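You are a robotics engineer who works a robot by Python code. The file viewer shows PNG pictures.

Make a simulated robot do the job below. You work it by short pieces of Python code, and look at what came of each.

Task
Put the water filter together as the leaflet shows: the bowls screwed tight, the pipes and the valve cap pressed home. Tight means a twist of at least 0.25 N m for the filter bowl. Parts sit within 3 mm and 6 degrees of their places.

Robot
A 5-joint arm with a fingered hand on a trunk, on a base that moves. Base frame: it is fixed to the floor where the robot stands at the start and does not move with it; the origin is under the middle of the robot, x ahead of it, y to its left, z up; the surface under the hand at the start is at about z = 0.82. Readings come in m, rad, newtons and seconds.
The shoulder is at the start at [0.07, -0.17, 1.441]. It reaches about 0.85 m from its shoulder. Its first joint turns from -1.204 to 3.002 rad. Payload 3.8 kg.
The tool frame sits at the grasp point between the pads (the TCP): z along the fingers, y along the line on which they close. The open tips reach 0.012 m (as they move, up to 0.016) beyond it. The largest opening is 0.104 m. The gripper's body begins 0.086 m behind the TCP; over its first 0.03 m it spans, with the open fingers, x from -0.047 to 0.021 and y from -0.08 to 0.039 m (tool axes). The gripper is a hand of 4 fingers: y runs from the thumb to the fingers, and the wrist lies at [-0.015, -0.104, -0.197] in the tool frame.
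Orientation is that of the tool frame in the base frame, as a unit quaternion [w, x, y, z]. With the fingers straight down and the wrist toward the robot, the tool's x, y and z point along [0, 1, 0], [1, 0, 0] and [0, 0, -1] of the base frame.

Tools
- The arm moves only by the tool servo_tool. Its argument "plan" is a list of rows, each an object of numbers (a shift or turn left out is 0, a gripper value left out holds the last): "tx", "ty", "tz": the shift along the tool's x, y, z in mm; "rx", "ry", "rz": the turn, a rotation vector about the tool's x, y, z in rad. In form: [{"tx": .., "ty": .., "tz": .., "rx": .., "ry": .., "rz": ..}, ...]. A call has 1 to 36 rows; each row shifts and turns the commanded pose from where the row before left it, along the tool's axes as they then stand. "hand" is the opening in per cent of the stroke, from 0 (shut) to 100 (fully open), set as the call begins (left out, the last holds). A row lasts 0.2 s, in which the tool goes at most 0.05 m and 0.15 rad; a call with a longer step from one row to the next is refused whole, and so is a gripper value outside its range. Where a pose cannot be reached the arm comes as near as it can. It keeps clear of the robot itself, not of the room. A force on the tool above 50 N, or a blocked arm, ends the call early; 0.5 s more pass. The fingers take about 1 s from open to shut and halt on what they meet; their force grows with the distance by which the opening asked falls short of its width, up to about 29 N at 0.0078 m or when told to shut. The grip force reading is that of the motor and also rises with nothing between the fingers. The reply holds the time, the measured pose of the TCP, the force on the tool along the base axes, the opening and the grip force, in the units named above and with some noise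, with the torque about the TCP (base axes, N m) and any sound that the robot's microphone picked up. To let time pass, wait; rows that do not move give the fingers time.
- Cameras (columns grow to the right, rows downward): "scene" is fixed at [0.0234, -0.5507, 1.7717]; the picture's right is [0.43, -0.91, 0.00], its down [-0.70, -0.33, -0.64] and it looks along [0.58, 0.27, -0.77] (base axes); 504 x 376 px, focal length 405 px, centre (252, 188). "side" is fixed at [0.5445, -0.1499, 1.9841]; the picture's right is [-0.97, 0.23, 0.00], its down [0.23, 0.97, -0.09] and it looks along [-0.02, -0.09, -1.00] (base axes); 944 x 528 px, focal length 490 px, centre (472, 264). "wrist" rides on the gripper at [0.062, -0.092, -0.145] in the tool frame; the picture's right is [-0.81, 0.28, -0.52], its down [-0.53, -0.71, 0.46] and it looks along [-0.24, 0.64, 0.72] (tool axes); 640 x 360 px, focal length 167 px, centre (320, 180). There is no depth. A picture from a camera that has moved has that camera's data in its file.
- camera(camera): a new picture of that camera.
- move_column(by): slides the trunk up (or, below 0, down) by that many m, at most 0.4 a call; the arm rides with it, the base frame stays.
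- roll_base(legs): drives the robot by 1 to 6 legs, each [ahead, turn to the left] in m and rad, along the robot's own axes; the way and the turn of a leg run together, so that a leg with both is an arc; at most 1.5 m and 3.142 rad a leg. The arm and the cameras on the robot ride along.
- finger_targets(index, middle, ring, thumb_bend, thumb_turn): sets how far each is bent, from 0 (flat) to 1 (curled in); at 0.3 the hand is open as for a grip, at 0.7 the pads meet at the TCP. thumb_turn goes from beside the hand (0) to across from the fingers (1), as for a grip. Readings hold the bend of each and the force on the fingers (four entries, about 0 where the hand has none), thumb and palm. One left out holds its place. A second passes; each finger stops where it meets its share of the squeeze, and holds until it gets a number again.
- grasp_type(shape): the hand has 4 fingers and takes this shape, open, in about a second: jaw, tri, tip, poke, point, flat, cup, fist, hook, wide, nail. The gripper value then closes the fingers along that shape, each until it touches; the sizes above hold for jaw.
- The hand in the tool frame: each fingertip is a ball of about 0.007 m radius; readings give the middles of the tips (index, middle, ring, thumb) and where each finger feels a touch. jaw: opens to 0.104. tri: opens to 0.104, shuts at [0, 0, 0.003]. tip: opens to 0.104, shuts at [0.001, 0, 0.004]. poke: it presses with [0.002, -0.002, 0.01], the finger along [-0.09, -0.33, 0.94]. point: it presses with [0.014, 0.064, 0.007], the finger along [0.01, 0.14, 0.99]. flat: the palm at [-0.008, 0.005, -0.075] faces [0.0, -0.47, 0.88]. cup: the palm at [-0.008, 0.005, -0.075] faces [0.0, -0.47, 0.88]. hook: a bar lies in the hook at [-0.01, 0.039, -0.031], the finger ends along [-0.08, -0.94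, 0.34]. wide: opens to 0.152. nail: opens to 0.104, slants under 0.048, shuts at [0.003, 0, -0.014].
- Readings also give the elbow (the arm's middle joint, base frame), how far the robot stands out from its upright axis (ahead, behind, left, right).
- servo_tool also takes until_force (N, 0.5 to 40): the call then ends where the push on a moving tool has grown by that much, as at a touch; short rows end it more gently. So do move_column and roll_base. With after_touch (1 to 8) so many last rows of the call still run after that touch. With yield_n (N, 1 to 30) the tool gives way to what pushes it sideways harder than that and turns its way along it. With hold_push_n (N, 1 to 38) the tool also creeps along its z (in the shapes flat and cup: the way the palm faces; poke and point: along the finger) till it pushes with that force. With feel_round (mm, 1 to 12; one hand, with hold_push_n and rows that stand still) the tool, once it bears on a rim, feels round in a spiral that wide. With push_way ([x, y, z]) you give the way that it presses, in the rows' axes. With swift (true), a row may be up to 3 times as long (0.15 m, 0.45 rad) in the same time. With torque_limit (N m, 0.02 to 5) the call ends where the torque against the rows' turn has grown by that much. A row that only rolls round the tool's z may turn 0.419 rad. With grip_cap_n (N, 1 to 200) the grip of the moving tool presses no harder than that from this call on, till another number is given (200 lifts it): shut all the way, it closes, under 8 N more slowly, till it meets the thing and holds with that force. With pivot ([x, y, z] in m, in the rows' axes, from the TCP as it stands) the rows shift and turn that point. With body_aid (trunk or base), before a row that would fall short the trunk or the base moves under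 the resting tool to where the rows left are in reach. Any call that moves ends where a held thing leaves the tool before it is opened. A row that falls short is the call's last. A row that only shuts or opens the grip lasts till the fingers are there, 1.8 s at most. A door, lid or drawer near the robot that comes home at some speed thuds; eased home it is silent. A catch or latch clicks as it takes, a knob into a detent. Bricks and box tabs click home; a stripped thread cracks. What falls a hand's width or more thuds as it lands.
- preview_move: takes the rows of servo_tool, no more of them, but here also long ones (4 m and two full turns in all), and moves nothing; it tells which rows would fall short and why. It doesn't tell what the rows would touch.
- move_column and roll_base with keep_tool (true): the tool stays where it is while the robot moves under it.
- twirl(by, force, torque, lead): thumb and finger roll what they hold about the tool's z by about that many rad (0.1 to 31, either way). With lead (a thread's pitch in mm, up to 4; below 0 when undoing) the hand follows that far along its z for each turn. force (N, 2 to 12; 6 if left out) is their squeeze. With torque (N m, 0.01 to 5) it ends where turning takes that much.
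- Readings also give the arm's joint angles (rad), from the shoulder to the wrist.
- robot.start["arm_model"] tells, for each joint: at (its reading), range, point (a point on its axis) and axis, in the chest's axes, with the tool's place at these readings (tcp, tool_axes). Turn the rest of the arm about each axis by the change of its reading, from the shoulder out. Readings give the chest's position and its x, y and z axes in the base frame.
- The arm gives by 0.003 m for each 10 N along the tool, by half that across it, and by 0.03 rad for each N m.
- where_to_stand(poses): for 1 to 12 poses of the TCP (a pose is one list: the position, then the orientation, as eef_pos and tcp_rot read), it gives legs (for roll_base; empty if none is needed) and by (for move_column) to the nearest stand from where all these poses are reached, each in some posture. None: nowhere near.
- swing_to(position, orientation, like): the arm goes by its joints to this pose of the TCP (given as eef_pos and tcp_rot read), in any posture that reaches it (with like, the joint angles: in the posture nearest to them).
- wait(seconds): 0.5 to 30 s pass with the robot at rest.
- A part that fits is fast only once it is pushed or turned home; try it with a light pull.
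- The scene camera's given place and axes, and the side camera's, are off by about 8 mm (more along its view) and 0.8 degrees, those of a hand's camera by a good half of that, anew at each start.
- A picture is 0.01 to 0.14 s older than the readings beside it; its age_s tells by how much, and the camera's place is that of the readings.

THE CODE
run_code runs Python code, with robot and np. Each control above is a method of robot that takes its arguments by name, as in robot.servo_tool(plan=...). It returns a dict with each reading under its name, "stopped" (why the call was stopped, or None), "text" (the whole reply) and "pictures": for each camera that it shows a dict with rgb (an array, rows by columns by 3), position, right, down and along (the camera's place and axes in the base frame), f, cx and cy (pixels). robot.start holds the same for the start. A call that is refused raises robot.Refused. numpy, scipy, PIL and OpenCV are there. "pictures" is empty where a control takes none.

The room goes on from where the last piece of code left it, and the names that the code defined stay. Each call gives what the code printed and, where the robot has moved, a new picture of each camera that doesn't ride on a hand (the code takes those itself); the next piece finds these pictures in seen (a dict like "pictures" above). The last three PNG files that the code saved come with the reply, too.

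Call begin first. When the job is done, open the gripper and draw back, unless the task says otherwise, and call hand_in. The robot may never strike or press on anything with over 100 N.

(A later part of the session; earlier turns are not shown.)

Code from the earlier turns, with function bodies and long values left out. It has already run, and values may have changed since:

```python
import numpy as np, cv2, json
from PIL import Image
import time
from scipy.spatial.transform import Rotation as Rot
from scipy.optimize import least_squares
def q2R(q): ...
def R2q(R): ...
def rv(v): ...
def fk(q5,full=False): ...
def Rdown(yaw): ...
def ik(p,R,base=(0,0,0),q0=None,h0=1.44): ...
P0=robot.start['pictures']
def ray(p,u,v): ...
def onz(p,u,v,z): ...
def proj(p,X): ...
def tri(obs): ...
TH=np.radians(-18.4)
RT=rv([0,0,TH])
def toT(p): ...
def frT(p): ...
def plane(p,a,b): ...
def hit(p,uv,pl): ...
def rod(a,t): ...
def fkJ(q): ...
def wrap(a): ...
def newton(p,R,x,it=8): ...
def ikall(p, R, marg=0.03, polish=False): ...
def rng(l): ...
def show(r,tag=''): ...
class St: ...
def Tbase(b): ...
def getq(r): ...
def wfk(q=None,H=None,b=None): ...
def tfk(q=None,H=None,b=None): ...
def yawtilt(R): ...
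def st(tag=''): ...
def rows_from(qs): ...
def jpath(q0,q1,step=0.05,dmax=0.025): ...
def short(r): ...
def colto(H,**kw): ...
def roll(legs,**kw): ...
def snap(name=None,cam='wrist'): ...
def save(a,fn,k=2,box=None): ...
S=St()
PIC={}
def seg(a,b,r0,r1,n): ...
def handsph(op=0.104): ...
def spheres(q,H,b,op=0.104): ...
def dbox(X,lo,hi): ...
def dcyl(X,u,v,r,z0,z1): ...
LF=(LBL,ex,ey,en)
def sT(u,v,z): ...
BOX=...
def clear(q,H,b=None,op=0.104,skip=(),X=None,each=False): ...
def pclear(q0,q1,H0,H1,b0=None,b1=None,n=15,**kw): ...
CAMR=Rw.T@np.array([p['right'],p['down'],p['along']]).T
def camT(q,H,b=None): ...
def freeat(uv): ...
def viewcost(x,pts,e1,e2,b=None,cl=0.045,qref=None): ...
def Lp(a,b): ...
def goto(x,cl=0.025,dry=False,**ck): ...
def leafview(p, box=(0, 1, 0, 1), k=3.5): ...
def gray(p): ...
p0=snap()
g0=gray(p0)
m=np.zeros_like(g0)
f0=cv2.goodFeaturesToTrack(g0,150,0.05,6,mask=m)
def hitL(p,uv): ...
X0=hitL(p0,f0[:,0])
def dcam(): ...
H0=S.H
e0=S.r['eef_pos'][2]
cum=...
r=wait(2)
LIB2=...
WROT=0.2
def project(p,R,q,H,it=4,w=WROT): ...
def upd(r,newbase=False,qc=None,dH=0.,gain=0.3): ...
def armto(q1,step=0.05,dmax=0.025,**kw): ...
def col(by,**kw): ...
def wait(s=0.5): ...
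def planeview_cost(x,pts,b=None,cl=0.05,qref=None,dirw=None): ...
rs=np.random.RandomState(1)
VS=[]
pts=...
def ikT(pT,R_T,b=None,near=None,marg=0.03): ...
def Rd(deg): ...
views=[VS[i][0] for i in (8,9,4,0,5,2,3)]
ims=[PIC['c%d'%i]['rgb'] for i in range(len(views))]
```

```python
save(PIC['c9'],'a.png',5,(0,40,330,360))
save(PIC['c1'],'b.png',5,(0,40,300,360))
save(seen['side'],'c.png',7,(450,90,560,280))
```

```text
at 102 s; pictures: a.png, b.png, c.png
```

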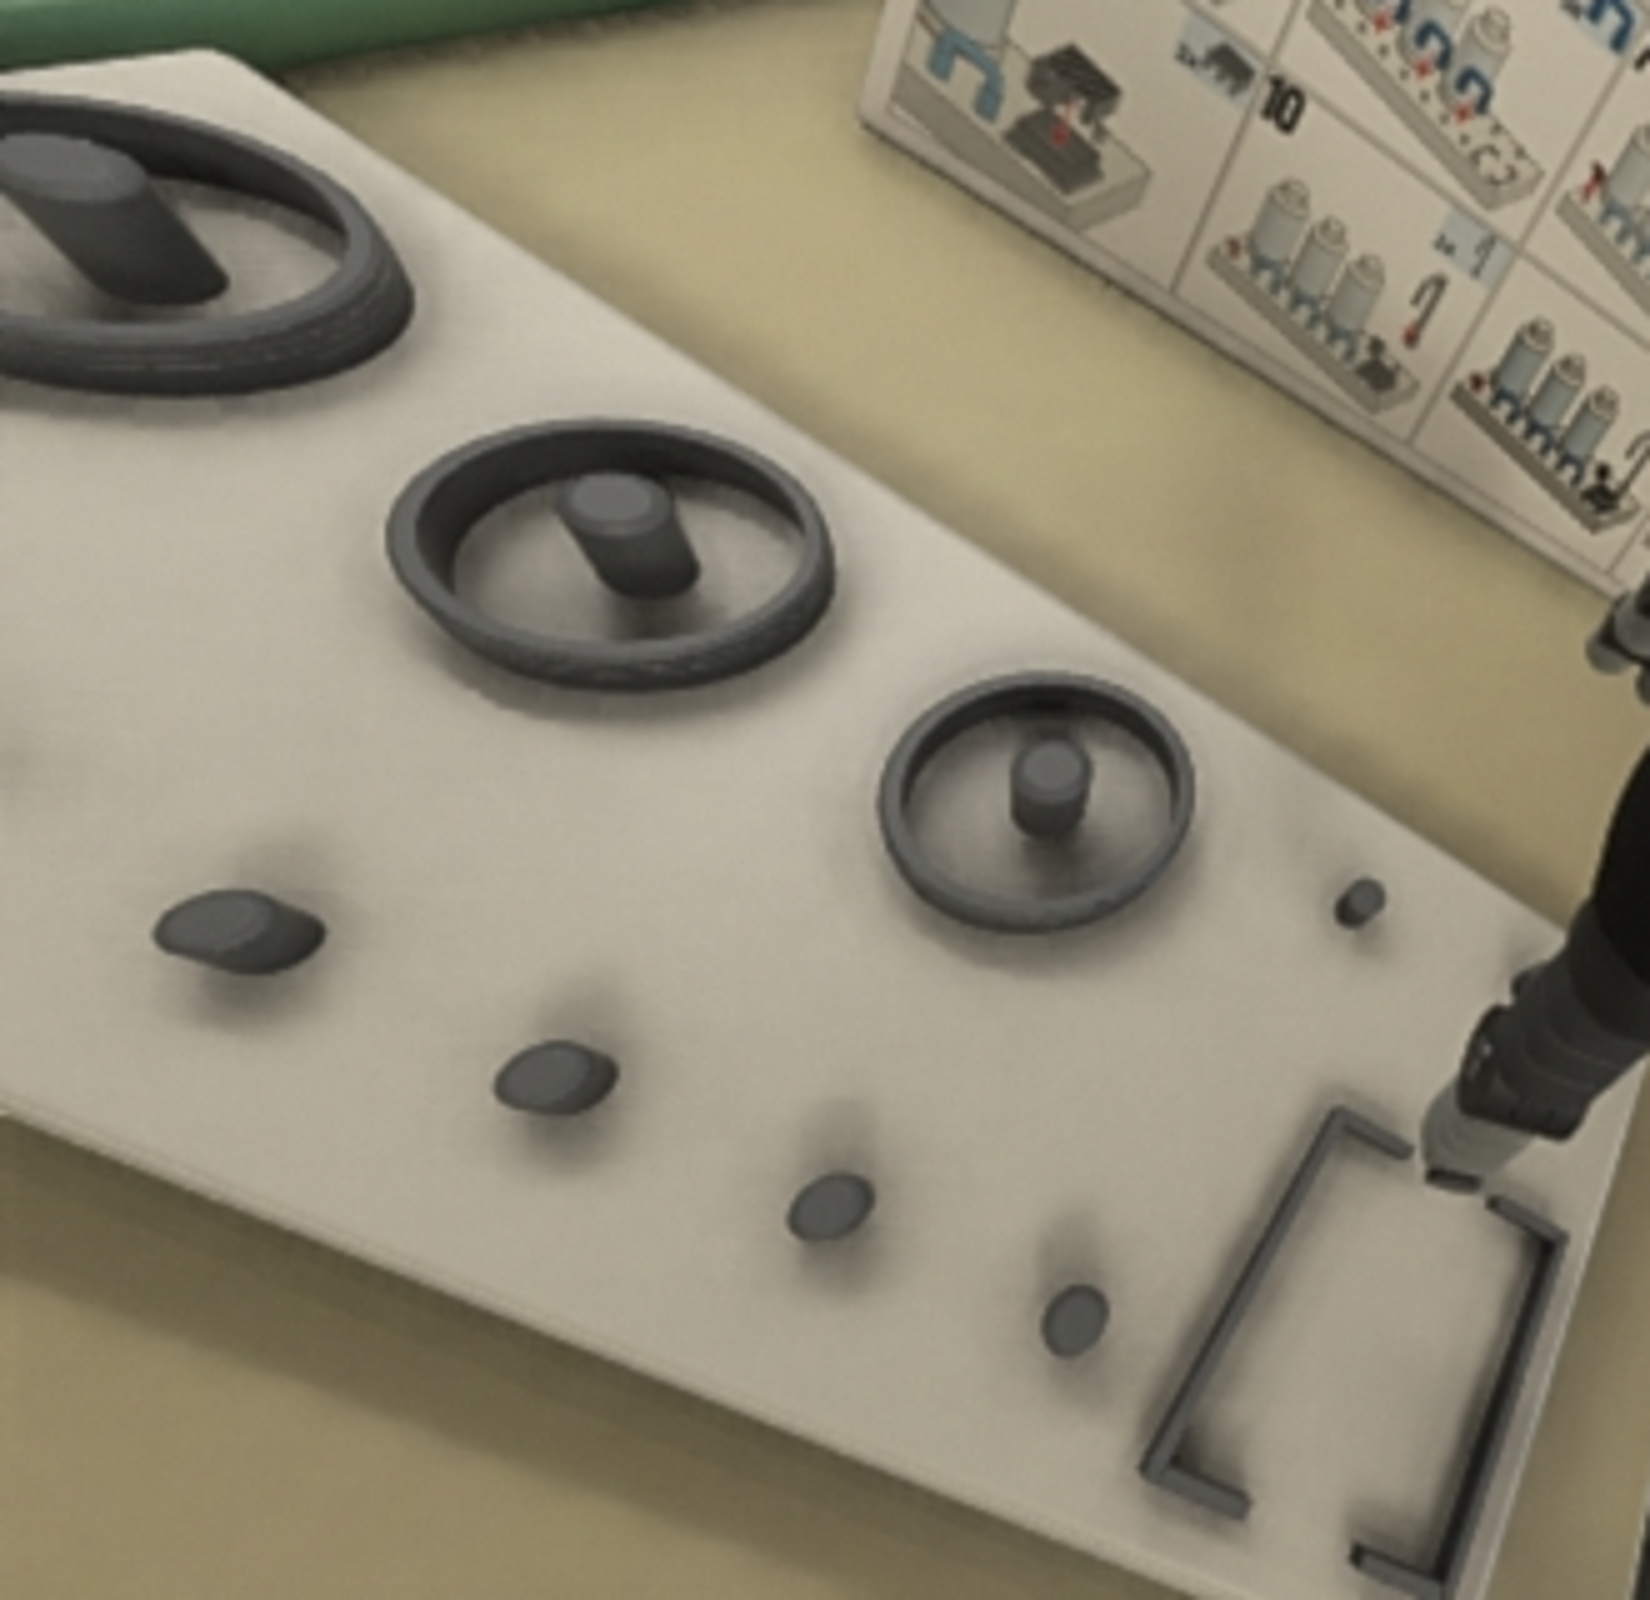

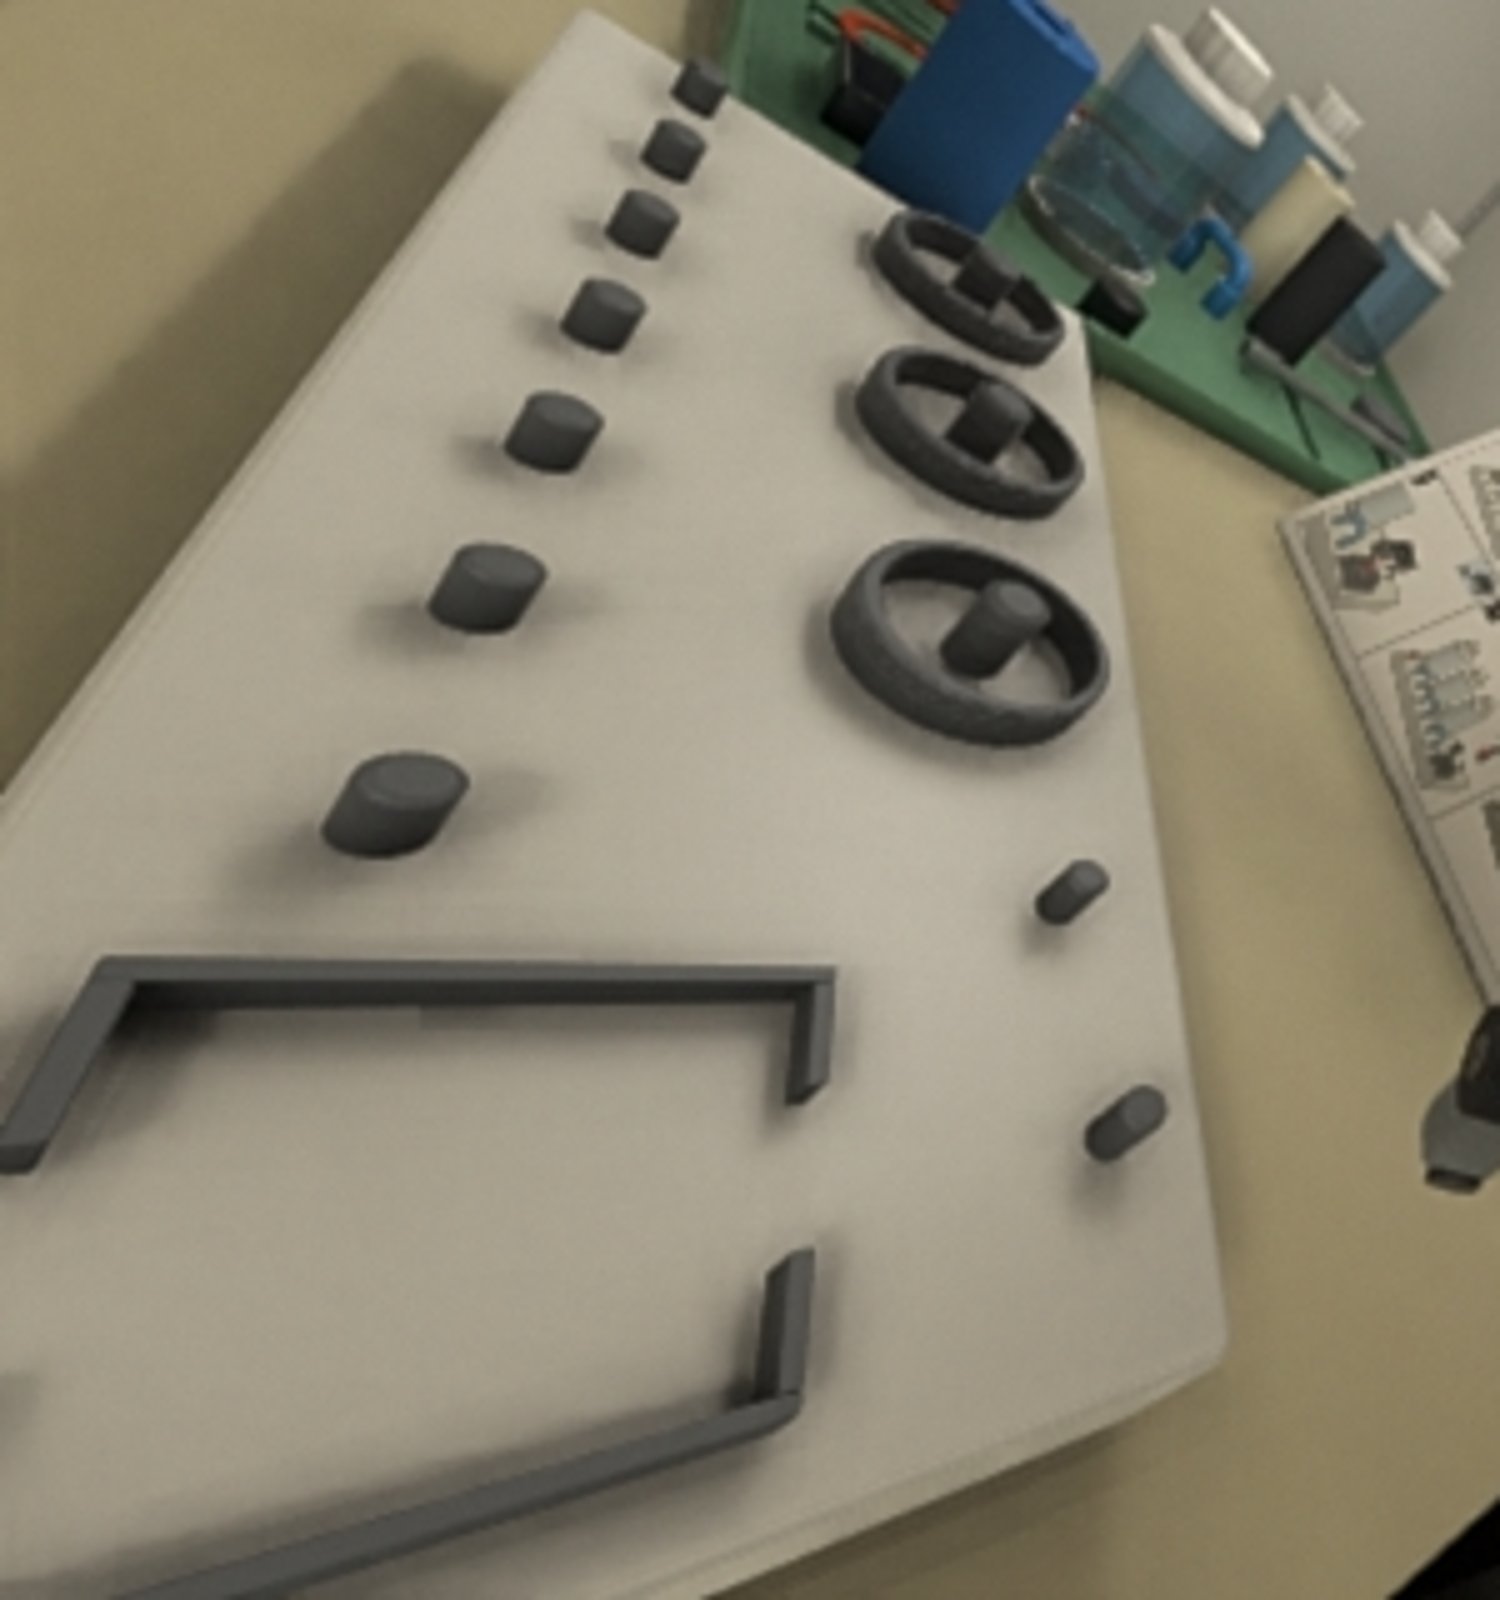

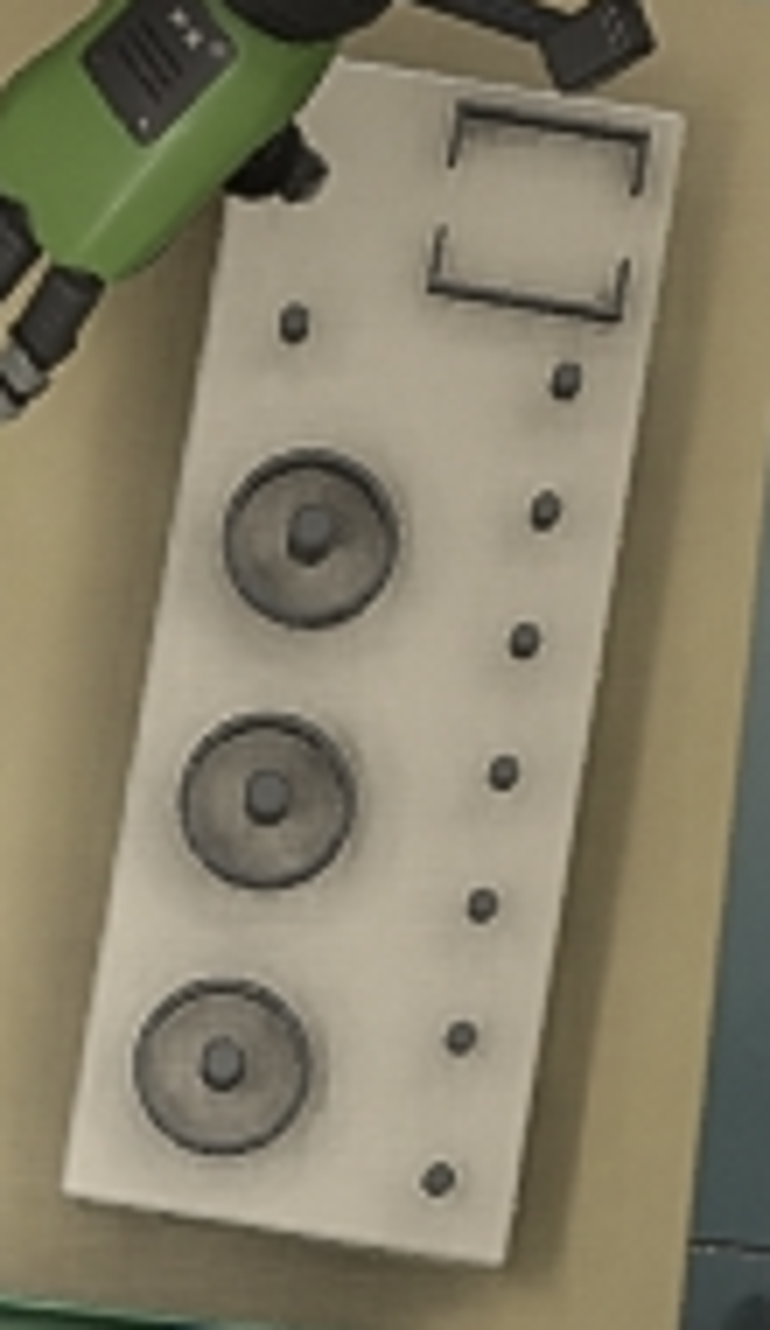

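```python
from scipy.ndimage import map_coordinates, gaussian_filter1d
from scipy.sparse import lil_matrix
CAL=dict(wp=np.array([0.062,-0.0915,-0.145]),wR=CAMR.copy(),side=np.zeros(6),scene=np.zeros(6))
u_,s_,v_=np.linalg.svd(CAL['wR']);CAL['wR']=u_@v_
def mkcam(pos,C,f,cx,cy): return dict(position=pos,right=C[:,0],down=C[:,1],along=C[:,2],f=f,cx=cx-0.5,cy=cy-0.5)
def wcam(p,R,d=np.zeros(6)): return mkcam(p+R@(CAL['wp']+d[:3]),R@rv(d[3:])@CAL['wR'],166.9,320,180)
def fcam(n,d=None):
    d=CAL[n] if d is None else d;P=P0[n];C=RT.T@np.array([P['right'],P['down'],P['along']]).T;u_,s_,v_=np.linalg.svd(C)
    return mkcam(toT(P['position'])+d[:3],rv(d[3:])@u_@v_,P['f'],P['cx'],P['cy'])
def camof(p):
    if 'q' in p: return wcam(*tfk(p['q'],p['H'],p['b']))
    return fcam('side' if p['rgb'].shape[1]==944 else 'scene')
_an=np.linspace(0,2*np.pi,48,endpoint=False);CIR=np.c_[np.cos(_an),np.sin(_an),0*_an]
def circ(u,v,z,r): return CIR*r+[u,v,z]
def cyl(u,v,z0,z1,r,ch=0): return np.r_[circ(u,v,z0,r),circ(u,v,z1-ch,r),circ(u,v,z1,r-ch)] if ch else np.r_[circ(u,v,z0,r),circ(u,v,z1,r)]
def edges(img,uv,K=16,w=2.5,sign=0,thr=6,free=None):
    # silhouette of a convex point set: returns normals and measured edge points
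    a=np.linspace(0,2*np.pi,K,endpoint=False);n=np.c_[np.cos(a),np.sin(a)]
    s=uv[np.argmax(uv@n.T,0)];t=np.arange(-w-0.5,w+0.51,0.25);tg=np.c_[-n[:,1],n[:,0]]
    img=img if img.ndim==3 else img[...,None];pr=0
    for o in (-0.4,0,0.4):
        X=s[:,None]+t[None,:,None]*n[:,None]+o*tg[:,None]
        pr=pr+np.stack([map_coordinates(img[...,c],[X[...,1],X[...,0]],order=1,mode='nearest') for c in range(img.shape[2])],-1)/3
    g=gaussian_filter1d(pr,2.0,axis=1,order=1,mode='nearest')*4
    g=g[...,0]*sign if sign else np.linalg.norm(g,axis=2)
    i=np.argmax(g[:,2:-2],1)+2;k=np.arange(K);g0,g1,g2=g[k,i-1],g[k,i],g[k,i+1]
    ok=(g1>thr)&(g1>=g0)&(g1>=g2)&(s[:,0]>3)&(s[:,1]>3)&(s[:,0]<img.shape[1]-4)&(s[:,1]<img.shape[0]-4)
    if free is not None: ok&=free(s)>0
    d=t[i]+0.25*0.5*(g0-g2)/np.minimum(g0-2*g1+g2,-1e-6)
    return n[ok],(s+d[:,None]*n)[ok]
def supres(uv,n,e): return (uv@n.T).max(0)-(e*n).sum(1)
side0=seen['side'];PIC['side0']=side0;PIC['scene0']=P0['scene']
cs=fcam('side')
pegpx=[(437,1180),(460,1039),(482,905),(503,773),(523,641),(545,511),(566,382),(293,323)]
pg=[onz(cs,450+u/7-.5,90+v/7-.5,0.86) for u,v in pegpx];nk=[onz(cs,450+u/7-.5,90+v/7-.5,0.86) for u,v in [(222,1068),(268,802),(311,540)]]
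print(np.array(pg),np.array(nk))
c9=camof(PIC['c9']);c1=camof(PIC['c1'])
for a,b in [((240,931),(553,432)),((556,1078),(487,588)),((831,1207),(395,803)),((1360,902),(1072,892))]:
    pass
def zz(a): return a[0]/5-.5,40+a[1]/5-.5
for a,b in [((240,931),(603,315)),((556,1078),(553,432)),((831,1207),(487,588)),((1075,1321),(395,803)),((1360,902),(1072,892))]:
    print(tri([(c9,*zz(a)),(c1,*zz(b))]))
print(onz(c1,*zz((1125,1123)),0.862))
```

```text
[[ 0.4809 -0.0908  0.86  ]
 [ 0.477  -0.1381  0.86  ]
 [ 0.4733 -0.1834  0.86  ]
 [ 0.4698 -0.2284  0.86  ]
 [ 0.4666 -0.2736  0.86  ]
 [ 0.4627 -0.3185  0.86  ]
 [ 0.4591 -0.3634  0.86  ]
 [ 0.5523 -0.3758  0.86  ]] [[ 0.5546 -0.1217  0.86  ]
 [ 0.5469 -0.2118  0.86  ]
 [ 0.54   -0.3018  0.86  ]]
(array([ 0.4659, -0.2185,  0.8588]), [[-4.7, 2.3], [2.8, 1.5]])
(array([ 0.463 , -0.265 ,  0.8592]), [[-3.7, 2.6], [3.3, 1.5]])
(array([ 0.46  , -0.3112,  0.8595]), [[-2.7, 2.7], [3.9, 1.3]])
(array([ 0.4569, -0.3575,  0.8607]), [[-2.2, 2.8], [5.1, 0.9]])
(array([ 0.5518, -0.3675,  0.8601]), [[-1.4, 1.3], [2.3, 0.1]])
[ 0.5513 -0.4223  0.862 ]
at 102 s; pictures: none, as the robot has not moved
```

```python
pg0=np.array(pg)+[-0.002,0.008,0];pg0=np.r_[pg0,[[0.549,-0.420,0.86]]]
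names=['c%d'%i for i in range(11)]+['w0']
def blobs(p):
    g=gray(p).astype(np.float32);bg=cv2.morphologyEx(g,cv2.MORPH_CLOSE,np.ones((25,25)) if g.shape[1]==640 else np.ones((7,7)))
    m=((g<0.62*bg)&(bg>120)).astype(np.uint8);n,l,s,c=cv2.connectedComponentsWithStats(m)
    return np.array([c[i] for i in range(1,n) if 5<s[i,4]<700 and s[i,4]>0.5*s[i,2]*s[i,3] and max(s[i,2:4])<2.5*min(s[i,2:4])])
BL_={n:blobs(PIC[n]) for n in names}
d=np.zeros(6);X=pg0.copy()
for it,th in enumerate([12,8,5,3]):
    ob=[]
    for n in names:
        c=wcam(*tfk(PIC[n]['q'],PIC[n]['H'],S.b),d);uv=proj(c,X);fr=freeat(uv)
        for j in range(9):
            e=np.linalg.norm(BL_[n]-uv[j],axis=1);k=e.argmin()
            if e[k]<th and fr[j]>4: ob.append((n,j,BL_[n][k]))
    TP={n:tfk(PIC[n]['q'],PIC[n]['H'],S.b) for n in names}
    def f(x):
        cs_={n:wcam(*TP[n],x[:6]) for n in names};X=x[6:].reshape(-1,3)
        return np.concatenate([proj(cs_[n],X[j])-o for n,j,o in ob])
    s=least_squares(f,np.r_[d,X.ravel()],loss='soft_l1',f_scale=0.7,x_scale=1e-3);d=s.x[:6];X=s.x[6:].reshape(-1,3)
    print(len(ob),np.sqrt(np.mean(s.fun**2)),np.median(np.abs(s.fun)),d)
print(X)
```

```text
91 0.43749381871109944 0.2270042631939262 [-0.0046 -0.0012 -0.0018 -0.0014 -0.0051  0.0122]
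92 0.44360592258669596 0.2269610035039733 [-0.0045 -0.0012 -0.0018 -0.0015 -0.0055  0.0122]
92 0.44360592110914465 0.22696102352337277 [-0.0045 -0.0012 -0.0018 -0.0015 -0.0055  0.0122]
92 0.44360592110914465 0.22696102352337277 [-0.0045 -0.0012 -0.0018 -0.0015 -0.0055  0.0122]
[[ 0.4784 -0.0912  0.8647]
 [ 0.4748 -0.1392  0.866 ]
 [ 0.4714 -0.184   0.8658]
 [ 0.4681 -0.2288  0.8658]
 [ 0.4648 -0.2737  0.8658]
 [ 0.4615 -0.3185  0.8658]
 [ 0.4582 -0.3633  0.8656]
 [ 0.5505 -0.3749  0.8662]
 [ 0.5532 -0.4281  0.8663]]
at 102 s; pictures: none, as the robot has not moved
```

```python
CAL['wp']=CAL['wp']+d[:3];CAL['wR']=rv(d[3:])@CAL['wR']
XY0=np.r_[X[:,:2],np.array(nk)[:,:2]+[-0.0018,0]]
# params: cam6, z0, 12 xy, peg r,h, valve r,h, tap r,h, neck r,h, per view 6
def models(x):
    z0=x[6];xy=x[7:31].reshape(-1,2);g=x[31:39];M=[]
    for j in range(12):
        k=0 if j<7 else (1 if j==7 else 2 if j==8 else 3)
        M.append(cyl(*xy[j],z0,z0+g[2*k+1],g[2*k],0.0007))
    return M
x=np.r_[np.zeros(6),0.86,XY0.ravel(),0.0045,0.011,0.0045,0.012,0.0045,0.012,0.028,0.01,np.zeros(6*len(names))]
def camsx(x):
    o={}
    for i,n in enumerate(names):
        e=x[39+6*i:45+6*i];p,R=TP[n];o[n]=wcam(p+e[:3],rv(e[3:])@R,x[:6])
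    return o
for it,w in enumerate([3,2,1.5]):
    M=models(x);C=camsx(x);ob=[]
    for n in names:
        g=gray(PIC[n]).astype(float)
        for j in range(12):
            uv=proj(C[n],M[j])
            if ((M[j]-C[n]['position'])@C[n]['along']).min()<0.03: continue
            nn,e=edges(g,uv,12 if j<9 else 32,w,1,10,lambda s:freeat(s)-3)
            if len(nn)>4: ob.append((n,j,nn,e))
    def f(x):
        M=models(x);C=camsx(x)
        return np.concatenate([supres(proj(C[n],M[j]),nn,e) for n,j,nn,e in ob]+[(x[39:].reshape(-1,6)/([0.0006]*3+[0.0015]*3)).ravel()*0.6])
    s=least_squares(f,x,loss='soft_l1',f_scale=0.5,x_scale=1e-3,max_nfev=8,diff_step=None);x=s.x
    print(len(s.fun),np.median(np.abs(s.fun)),x[:7],x[31:39])
print(x[7:31].reshape(-1,2));print(x[39:].reshape(-1,6)*1000)
```

```text
2309 0.12071817593212586 [-0.0006  0.0006 -0.0003  0.0028  0.0011 -0.0009  0.8605] [0.0048 0.0127 0.0047 0.0129 0.0047 0.013  0.0288 0.0123]
2307 0.11144252997212334 [-0.0004  0.0007 -0.0003  0.0033  0.0005 -0.0005  0.8605] [0.0048 0.0127 0.0048 0.0129 0.0048 0.0129 0.0289 0.0123]
2301 0.10953214398458044 [-0.0004  0.0007 -0.0003  0.0033  0.0006 -0.0007  0.8605] [0.0048 0.0127 0.0048 0.0129 0.0048 0.0129 0.0289 0.0123]
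[[ 0.4786 -0.0923]
 [ 0.4751 -0.1395]
 [ 0.4717 -0.1843]
 [ 0.4684 -0.2292]
 [ 0.465  -0.2739]
 [ 0.4616 -0.3187]
 [ 0.4583 -0.3635]
 [ 0.5505 -0.3749]
 [ 0.5535 -0.4282]
 [ 0.5524 -0.1227]
 [ 0.5456 -0.2123]
 [ 0.539  -0.302 ]]
[[-0.6006 -0.3538 -1.068  -2.2021 -0.4689 -0.5972]
 [ 0.2464  0.0551  0.1481 -0.0491  0.6242  1.8559]
 [ 0.1034 -0.0978  0.3194  0.5355 -0.3762 -0.5266]
 [ 0.3755  0.1605  0.0109 -0.2203  0.2654  1.7976]
 [ 0.5309  0.2035  0.1311  1.3015 -0.7015 -0.2589]
 [ 0.0677  0.047   0.2391 -0.8134 -0.1644  1.4426]
 [ 0.0592  0.0566  0.0835 -0.1847 -0.0075 -0.0085]
 [-0.3133 -0.1917  0.0064 -0.5345  0.477  -0.6926]
 [-0.4144 -0.1762 -0.1938  0.8461 -0.3584 -0.5505]
 [-0.071  -0.0691 -0.4214  0.4709  0.7745  0.4568]
 [-0.3567  0.5529 -0.268   0.8194  0.9341 -2.6151]
 [ 0.241  -0.0721  0.46    0.0504 -0.7898  0.0415]]
at 102 s; pictures: none, as the robot has not moved
```

```python
CAL['wp']=CAL['wp']+x[:3];CAL['wR']=rv(x[3:6])@CAL['wR'];CAMp=CAL['wp'];CAMR=CAL['wR']
Z0=x[6];_xy=x[7:31].reshape(-1,2).copy();PEG=_xy[:7];VPEG=_xy[7];TPEG=_xy[8];NECK=_xy[9:]
dv=PEG[1]-PEG[6];PYAW=np.degrees(np.arctan2(dv[1],dv[0]))-90;print('plate yaw',PYAW,np.linalg.norm(dv)/5)
def gam(a,g=0.55): 
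    a=a['rgb'] if isinstance(a,dict) else a
    return (255*(a/255.)**g).astype(np.uint8)
def draw(p,curves,k=4,box=None,fn=None,cam=None,g=None,lw=1):
    c=camof(p) if cam is None else cam;a=p['rgb'] if g is None else gam(p,g)
    if box is None: box=(0,0,a.shape[1],a.shape[0])
    box=[int(b) for b in box];im=Image.fromarray(a).crop(box);im=np.array(im.resize((int(im.width*k),int(im.height*k)),Image.BICUBIC))
    cols=[(255,255,0),(0,255,255),(255,0,255),(0,255,0),(255,128,0)]
    for i,cv in enumerate(curves):
        cv=np.atleast_2d(cv)
        if ((cv-c['position'])@c['along']).min()<0.01: continue
        uv=(proj(c,cv)+0.5-box[:2])*k-0.5
        if np.abs(uv).max()>1e4: continue
        for u in uv: cv2.circle(im,(int(round(u[0]*16)),int(round(u[1]*16))),16*lw if len(uv)>3 else 48,cols[i%5],-1,cv2.LINE_AA,4)
    if fn: Image.fromarray(im).save(fn)
    return im
def line(a,b,n=40): return np.linspace(np.array(a,float),np.array(b,float),n)
cur=[circ(0,0,0.0,0.31),circ(0,0,0.25,0.31),line([-0.6,0.425,0],[0.4,0.425,0]),line([0.405,-0.5,0],[0.405,0.42,0]),line([0.405,-0.5,0.82],[0.405,0.42,0.82])]
draw(side0,cur,4,(500,200,780,480),'a.png',g=0.55,lw=2)
ims=[draw(PIC[n],cur,2.5,(0,0,320,360),g=0.5,lw=2) for n in ('c8','c2')]
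save(np.hstack(ims),'b.png',1)
ims=[draw(PIC[n],cur,2.5,(0,0,320,360),g=0.5,lw=2) for n in ('w0','c6')]
save(np.hstack(ims),'c.png',1)
```

```text
plate yaw -4.290066425515349 0.0449271860218586
at 102 s; pictures: a.png, b.png, c.png
```

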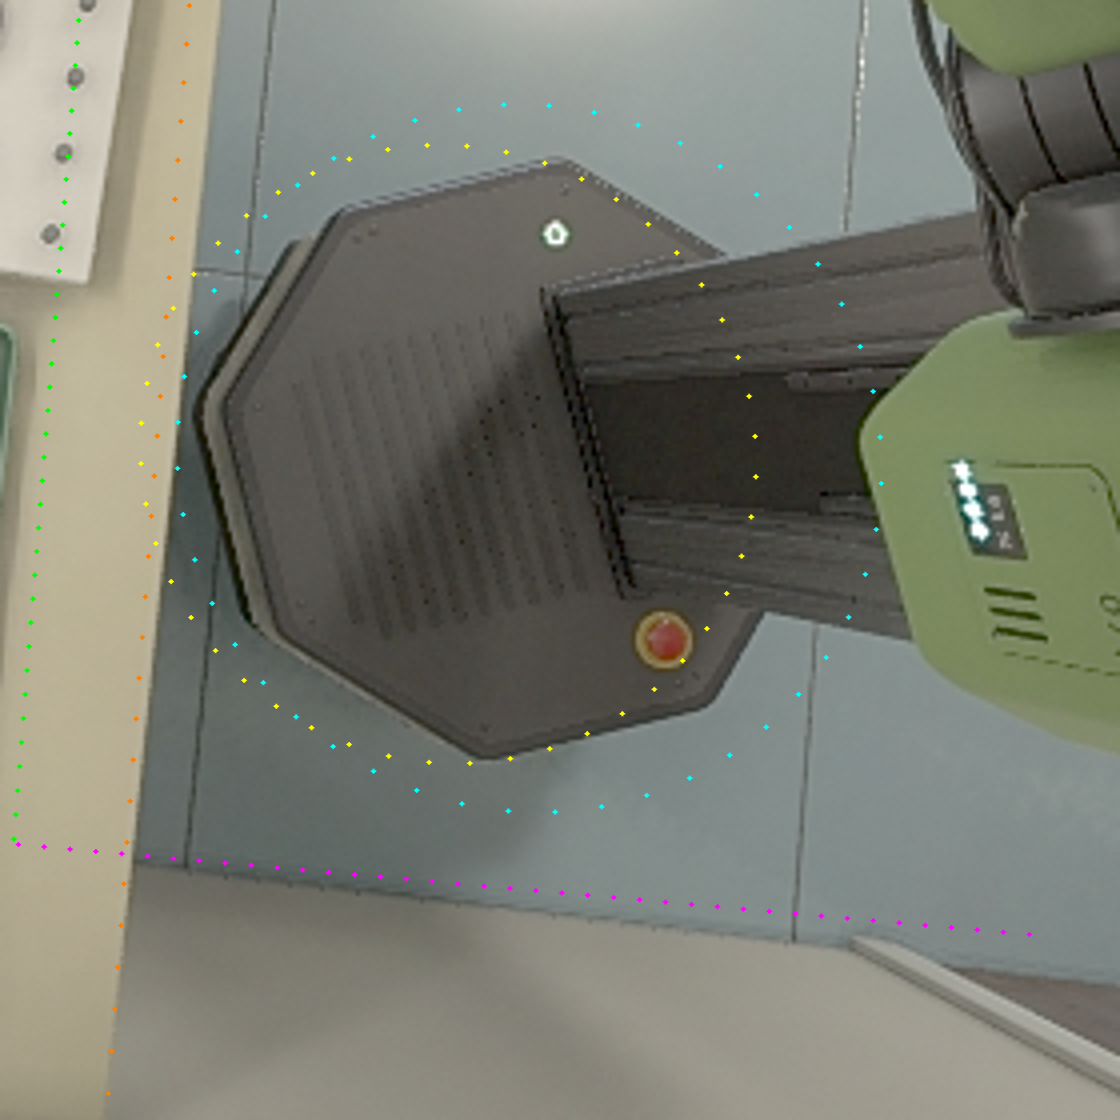

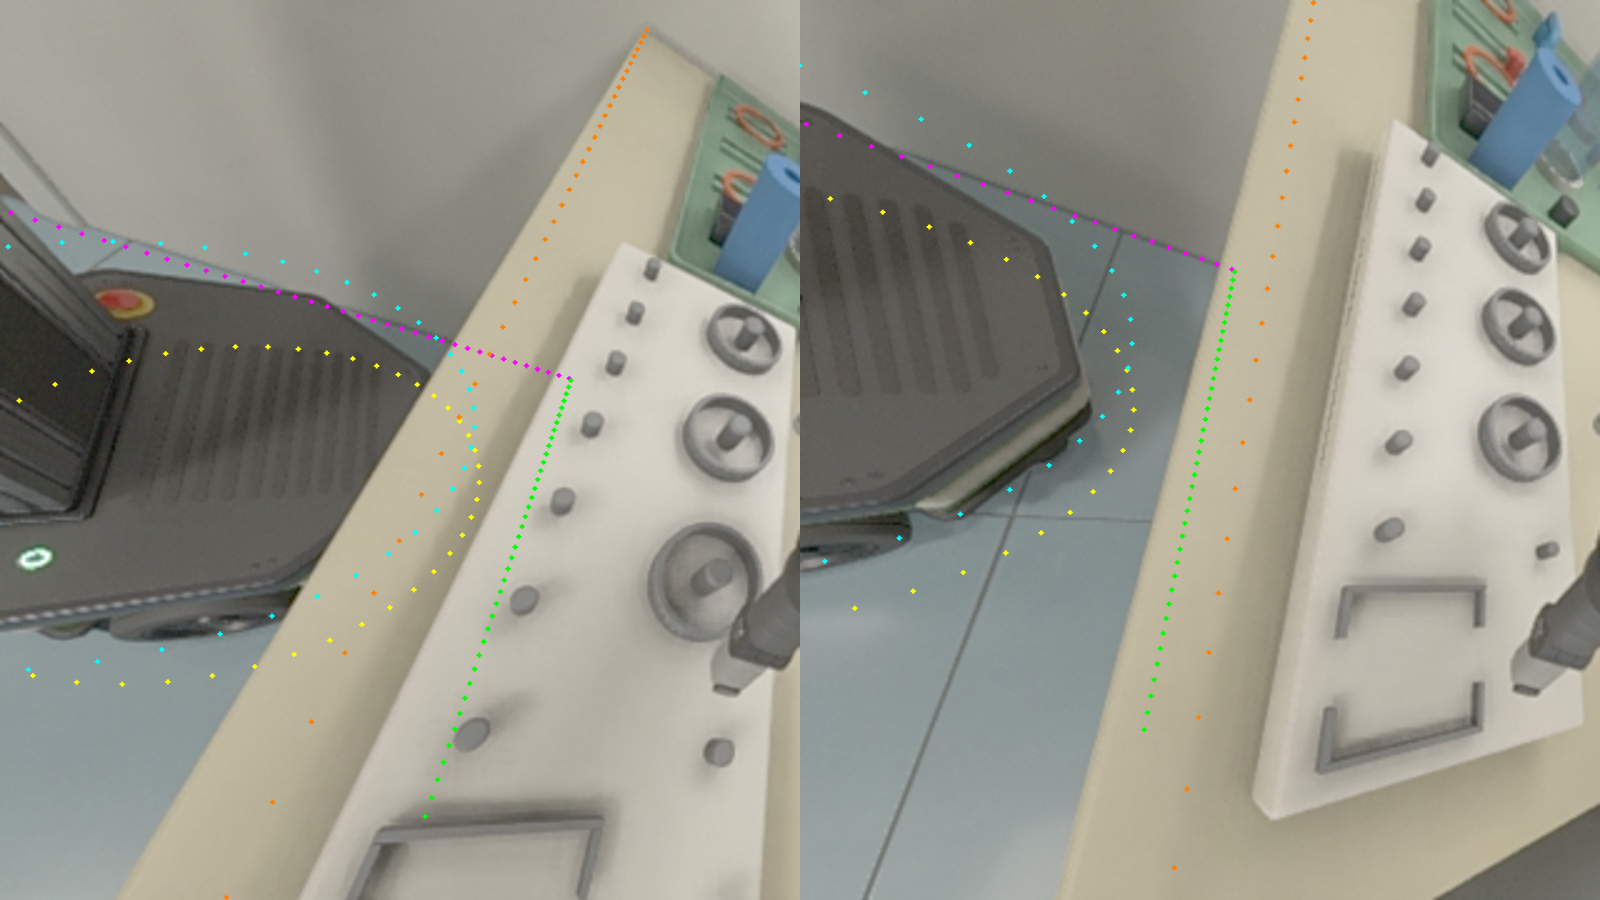

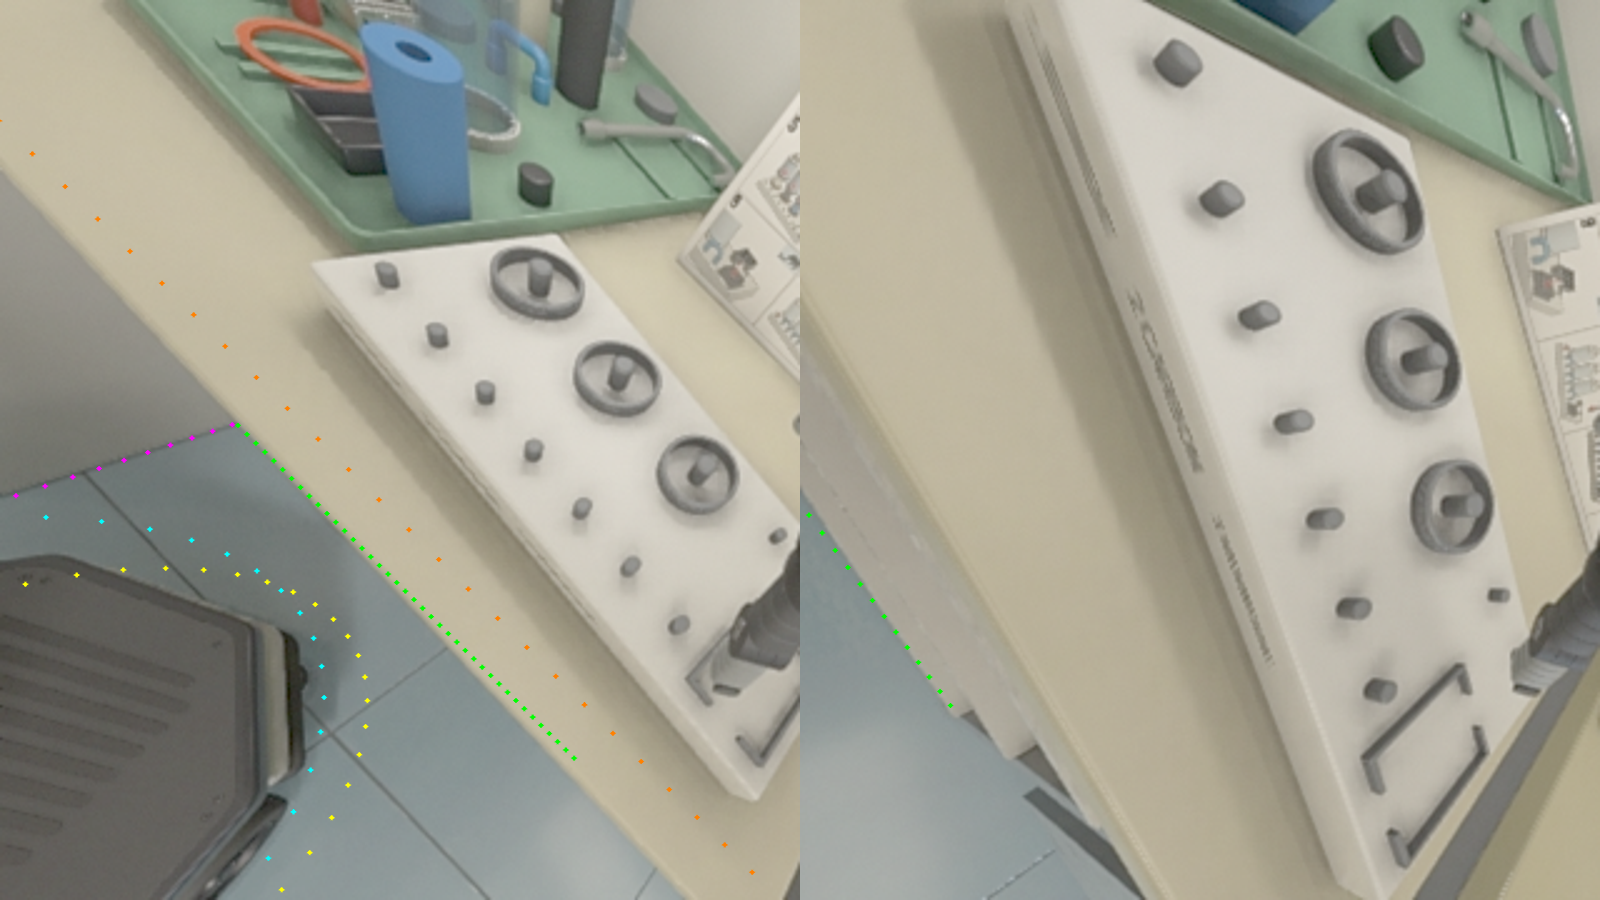

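```python
BOX['table']=([0.38,-0.54,0],[1.02,0.43,0.82]);BOX['plate']=([0.425,-0.475,0.8],[0.605,-0.065,0.882])
def bT(b=None):
    b=S.b if b is None else b;return np.r_[toT([b[0],b[1],0])[:2],np.degrees(wrap(b[2]-TH))]
def bW(u,v,deg): return np.r_[frT([u,v,0])[:2],np.radians(deg)+TH]
CARRY=ikall([0.36,-0.42,0.9],Rd(10),polish=True)[0];print(CARRY)
CARRY[5]=1.48
print(tfk(CARRY[:5],1.48)[0])
ok=goto(CARRY);st()
b1=bW(0,0,54);b2=bW(0.065,0.09,54)
print(pclear(S.q,S.q,S.H,S.H,S.b,b1),pclear(S.q,S.q,S.H,S.H,b1,b2))
if ok and pclear(S.q,S.q,S.H,S.H,S.b,b1)[0]>0.03 and pclear(S.q,S.q,S.H,S.H,b1,b2)[0]>0.03:
    r=roll([[0,b1[2]-S.b[2]]]);print(bT(),r['robot x, y, heading'],S.b);st()
    r=roll([[0.108,0]]);print(bT(),r['robot x, y, heading'],S.b);st();print(r['text'])
```

```text
[-0.9301  1.5926  1.8719 -0.1962  1.4529  1.3411]
[ 0.4742 -0.2853  1.0389]
 t=108 T [ 0.4739 -0.2853  1.0387] read [ 0.4727 -0.2862  1.0384] yaw 28.4 tilt 0.1 q [-0.9304  1.5921  1.8737 -0.1996  1.4522] H 1.4800 F [0.5, 0.3, -0.2] open 0.1035 grip 0.1 stop None ["joints allow a turn about the tool's z of: [0.0, 0.0]"]
(np.float64(0.04703575340035117), 'bowlA') (np.float64(0.04674762544123479), 'bowlA')
[ 0.0008 -0.0011 54.2327] [0.0011, 0.0012, 0.62] [ 0.0004 -0.0013  0.6254]
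 t=111 T [0.5516 0.0454 1.0382] read [0.5512 0.0458 1.0382] yaw 64.1 tilt 0.1 q [-0.9309  1.5928  1.875  -0.202   1.453 ] H 1.4795 F [0.0, 1.2, 0.3] open 0.1035 grip 0.0 stop None 
[ 0.0642  0.0881 54.3027] [0.0903, 0.0623, 0.63] [0.0887 0.0633 0.6266]
 t=112 T [0.6149 0.1353 1.0383] read [0.6151 0.134  1.0384] yaw 64.2 tilt 0.2 q [-0.9312  1.5938  1.8753 -0.2026  1.4536] H 1.4795 F [0.0, 1.4, 0.0] open 0.1035 grip 0.0 stop None 
time_s: 112.5
eef_pos: [0.626, -0.067, 1.0384]
tcp_rot: [0.001, 0.376, 0.927, -0.001]
ft_force: [0.0, 1.4, 0.0]
torque: [-0.01, -0.01, 0.01]
opening: 0.1035
gripper_force: 0.0
shape: jaw
bend: [0.3, 0.3, 0.3, 0.3, 0.97]
finger forces: [0.1, 0.1, 0.1, 0.0, 0.1, 0.0]
fingertips: [[0.0054, 0.0585, 0.0034], [-0.0112, 0.0591, 0.0043], [-0.0277, 0.0588, 0.0], [0.0003, -0.058, 0.0021]]
joint angles: [-0.932, 1.595, 0.0, 1.878, 0.0, -0.206, 1.454]
elbow: [0.4602, -0.293, 1.4612]
trunk travel left (down, up): [-0.932, 0.008]
robot x, y, heading: [0.0903, 0.0623, 0.63]
stands out: [0.437, 0.272, 0.309, 0.57]
chest position: [0.0884, 0.0649, 1.4814]
chest axes: [[0.81, 0.5864, 0.0008], [-0.5864, 0.81, 0.0003], [-0.0004, -0.0007, 1.0]]
at 112 s; pictures: scene, side
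```

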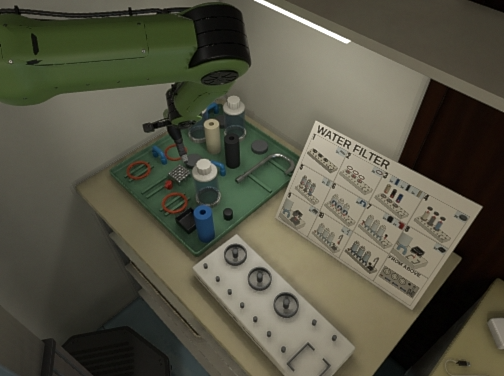

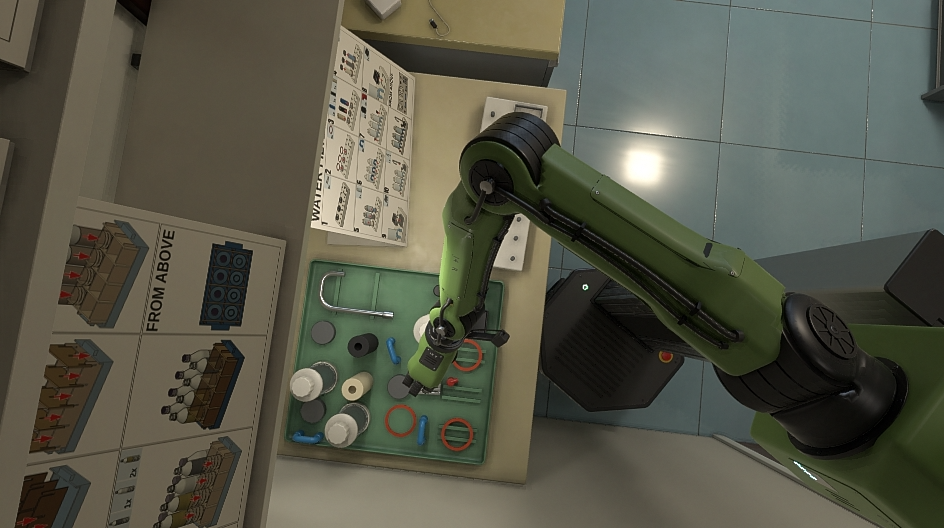

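```python
cs=fcam('side')
def sp(u,v,z): return onz(cs,270+u/5-.5,240+v/5-.5,z)
IT=dict(ringA=sp(983,577,.83),ringB=sp(936,972,.83),ringC=sp(654,904,.825),disc1=sp(265,463,.833),disc2=sp(646,733,.833),disc3=sp(213,855,.833),
 pipe1=sp(615,555,.855),pipe2=sp(762,950,.855),pipe3=sp(187,992,.855),red=sp(908,708,.845),vcap=sp(846,253,.845),dtray=sp(1025,405,.84),grid=sp(800,714,.84),tap0=sp(618,373,.835),tap1=sp(255,260,.835),tap2=sp(372,168,.835))
for k,v in IT.items(): print(k,v)
pts=np.array(list(IT.values()))
rs=np.random.RandomState(2);VS=[]
t=time.time()
for i in range(25000):
    x=np.r_[rs.uniform([-1.05,0.6,0.5,-1.3,0.0],[0.2,2.4,2.4,1.3,2.9]),rs.uniform(1.15,1.47)]
    c=camT(x[:5],x[5])
    if not(0.45<c['position'][0]<0.9 and -0.1<c['position'][1]<0.36 and 0.95<c['position'][2]<1.17): continue
    z=(pts-c['position'])@c['along'];f=(freeat(proj(c,pts))>8)&(z>0.03)
    if f.sum()>=6 and clear(x[:5],x[5])[0]>0.04: VS.append((x,f/np.maximum(z,0.08),c))
print(len(VS),time.time()-t)
sel=[];acc=np.zeros(len(pts))
for k in range(8):
    j=max(range(len(VS)),key=lambda j:np.sqrt(acc+VS[j][1]**2).sum()*min([1]+[0.9+np.linalg.norm(VS[j][2]['position']-VS[i][2]['position']) for i in sel]) if j not in sel else 0)
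    sel.append(j);acc+=VS[j][1]**2;print(VS[j][0],VS[j][2]['position'],np.round(yawtilt(tfk(VS[j][0][:5],VS[j][0][5])[1])),clear(VS[j][0][:5],VS[j][0][5]),(VS[j][1]>0).sum())
print(np.sqrt(acc))
```

```text
ringA [0.5669 0.1409 0.83  ]
ringB [0.5727 0.321  0.83  ]
ringC [0.7052 0.3031 0.825 ]
disc1 [0.9047 0.1174 0.833 ]
disc2 [0.7156 0.2249 0.833 ]
disc3 [0.9083 0.2969 0.833 ]
pipe1 [0.7347 0.1432 0.855 ]
pipe2 [0.6512 0.3119 0.855 ]
pipe3 [0.9064 0.3525 0.855 ]
red [0.5958 0.2013 0.845 ]
vcap [ 0.6433 -0.0031  0.845 ]
dtray [0.5544 0.0597 0.84  ]
grid [0.6451 0.2091 0.84  ]
tap0 [0.7448 0.0615 0.835 ]
tap1 [0.9195 0.0239 0.835 ]
tap2 [ 0.8697 -0.0238  0.835 ]
491 22.395751953125
[-0.3843  1.7808  2.3572 -0.8826  0.2701  1.174 ] [0.5387 0.1556 1.0265] [103.  73.] (np.float64(0.0663571873800294), 'wallL') 10
[-0.5947  1.0986  2.0219 -0.71    0.1777  1.4532] [0.5088 0.0753 1.1084] [83. 44.] (np.float64(0.04791134701128586), 'bowlA') 15
[-0.3847  1.1569  1.3897  0.1006  0.5092  1.4148] [0.6607 0.0409 1.0697] [82. 41.] (np.float64(0.05940374237812913), 'bowlA') 10
[-0.7934  2.3166  2.377  -1.1661  1.3027  1.1583] [0.4791 0.1894 0.9681] [85. 54.] (np.float64(0.04047995930949045), 'tray') 9
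[-0.0518  0.9079  0.5533  0.7772  0.1323  1.4612] [ 0.7026 -0.0702  1.013 ] [83. 55.] (np.float64(0.041494998226315666), 'leaf') 7
[-0.7919  2.0311  1.9523 -0.2983  0.4536  1.3486] [0.6079 0.1236 1.1296] [121.  52.] (np.float64(0.08908094871748948), 'bowlC') 13
[-0.2085  1.6476  1.0194  1.068   0.6045  1.1657] [ 0.785  -0.0092  1.0731] [127.  58.] (np.float64(0.05277756568030596), 'leaf') 9
[-0.8661  1.9522  1.3773  0.9813  0.0936  1.3328] [0.7317 0.0453 1.122 ] [163.  35.] (np.float64(0.06226211940770459), 'shelf') 13
[15.3483 10.294   9.1043 11.4642 11.3212  7.4194 16.9101 10.193   6.4488 15.3754  9.3403  8.5472 14.8348 15.9911  8.5207  7.1259]
at 112 s; pictures: none, as the robot has not moved
```

```python
for i in [1,0,3,5,7,6,2]:
    if not goto(VS[sel[i]][0],cl=0.03): print('skip',i);continue
    wait(0.5);st(i);snap('t%d'%i)
    PIC['st%d'%i]=snap(cam='side')
tn=[n for n in PIC if n[0]=='t'];print(tn)
ims=[PIC[n]['rgb'][:,:480] for n in tn]
while len(ims)%4: ims.append(ims[0]*0)
save(np.vstack([np.hstack(ims[i:i+2]) for i in range(0,4,2)]),'m.png',2)
save(np.vstack([np.hstack(ims[i:i+2]) for i in range(4,len(ims),2)]),'m2.png',2)
```

```text
1 t=120 T [0.6611 0.1421 1.0318] read [0.6612 0.141  1.031 ] yaw 82.8 tilt 44.1 q [-0.5941  1.0963  2.0227 -0.7117  0.1746] H 1.4532 F [0.3, 0.3, -0.6] open 0.1035 grip 0.1 stop None ['mean force: [-0.05, 0.21, -0.03]']
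0 t=127 T [0.6715 0.2816 1.0174] read [0.6712 0.2808 1.0171] yaw 103.0 tilt 72.8 q [-0.3838  1.7781  2.3593 -0.8851  0.2678] H 1.1735 F [-0.3, -1.2, -0.4] open 0.1035 grip 0.1 stop None ['mean force: [-0.16, -0.08, -0.1]']
3 t=133 T [0.6385 0.2668 0.9229] read [0.6368 0.2666 0.9219] yaw 85.2 tilt 54.1 q [-0.7954  2.3192  2.3794 -1.1702  1.3047] H 1.1583 F [-0.6, -0.1, -0.7] open 0.1035 grip 0.1 stop None ['mean force: [0.15, -0.18, 0.17]']
5 t=141 T [0.703  0.2528 1.0404] read [0.7032 0.2525 1.0405] yaw 121.1 tilt 51.9 q [-0.7912  2.0297  1.9518 -0.2973  0.4518] H 1.3486 F [0.5, 0.5, 0.5] open 0.1035 grip 0.1 stop None ['mean force: [-0.12, 0.2, -0.13]']
7 t=148 T [0.6904 0.1952 1.0255] read [0.6898 0.1949 1.0271] yaw 162.9 tilt 34.8 q [-0.8661  1.9523  1.3763  0.9837  0.0944] H 1.3328 F [0.3, -0.2, 0.3] open 0.1035 grip 0.0 stop None ['mean force: [-0.06, 0.09, 0.03]']
NO CLEAR PATH [(np.float64(1.3327653443683412), (np.float64(0.0010439885943759539), 'shelf')), (np.float64(1.1656676517404008), (np.float64(-0.025518453984740168), 'tray')), (np.float64(1.3827653443683412), (np.float64(-0.0459400850979336), 'shelf')), (np.float64(1.4527653443683413), (np.float64(-0.10867303566311777), 'shelf')), (1.48, (np.float64(-0.11936595740450735), 'shelf'))]
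skip 6
NO CLEAR PATH [(np.float64(1.3327653443683412), (np.float64(-0.021114851651640527), 'bowlA')), (np.float64(1.4148106747547227), (np.float64(0.00832377233236578), 'shelf')), (np.float64(1.4648106747547227), (np.float64(-0.02535216511168866), 'shelf')), (1.48, (np.float64(-0.02811404897107575), 'shelf'))]
skip 2
['t1', 't0', 't3', 't5', 't7']
at 148 s; pictures: scene, side, m.png, m2.png
```

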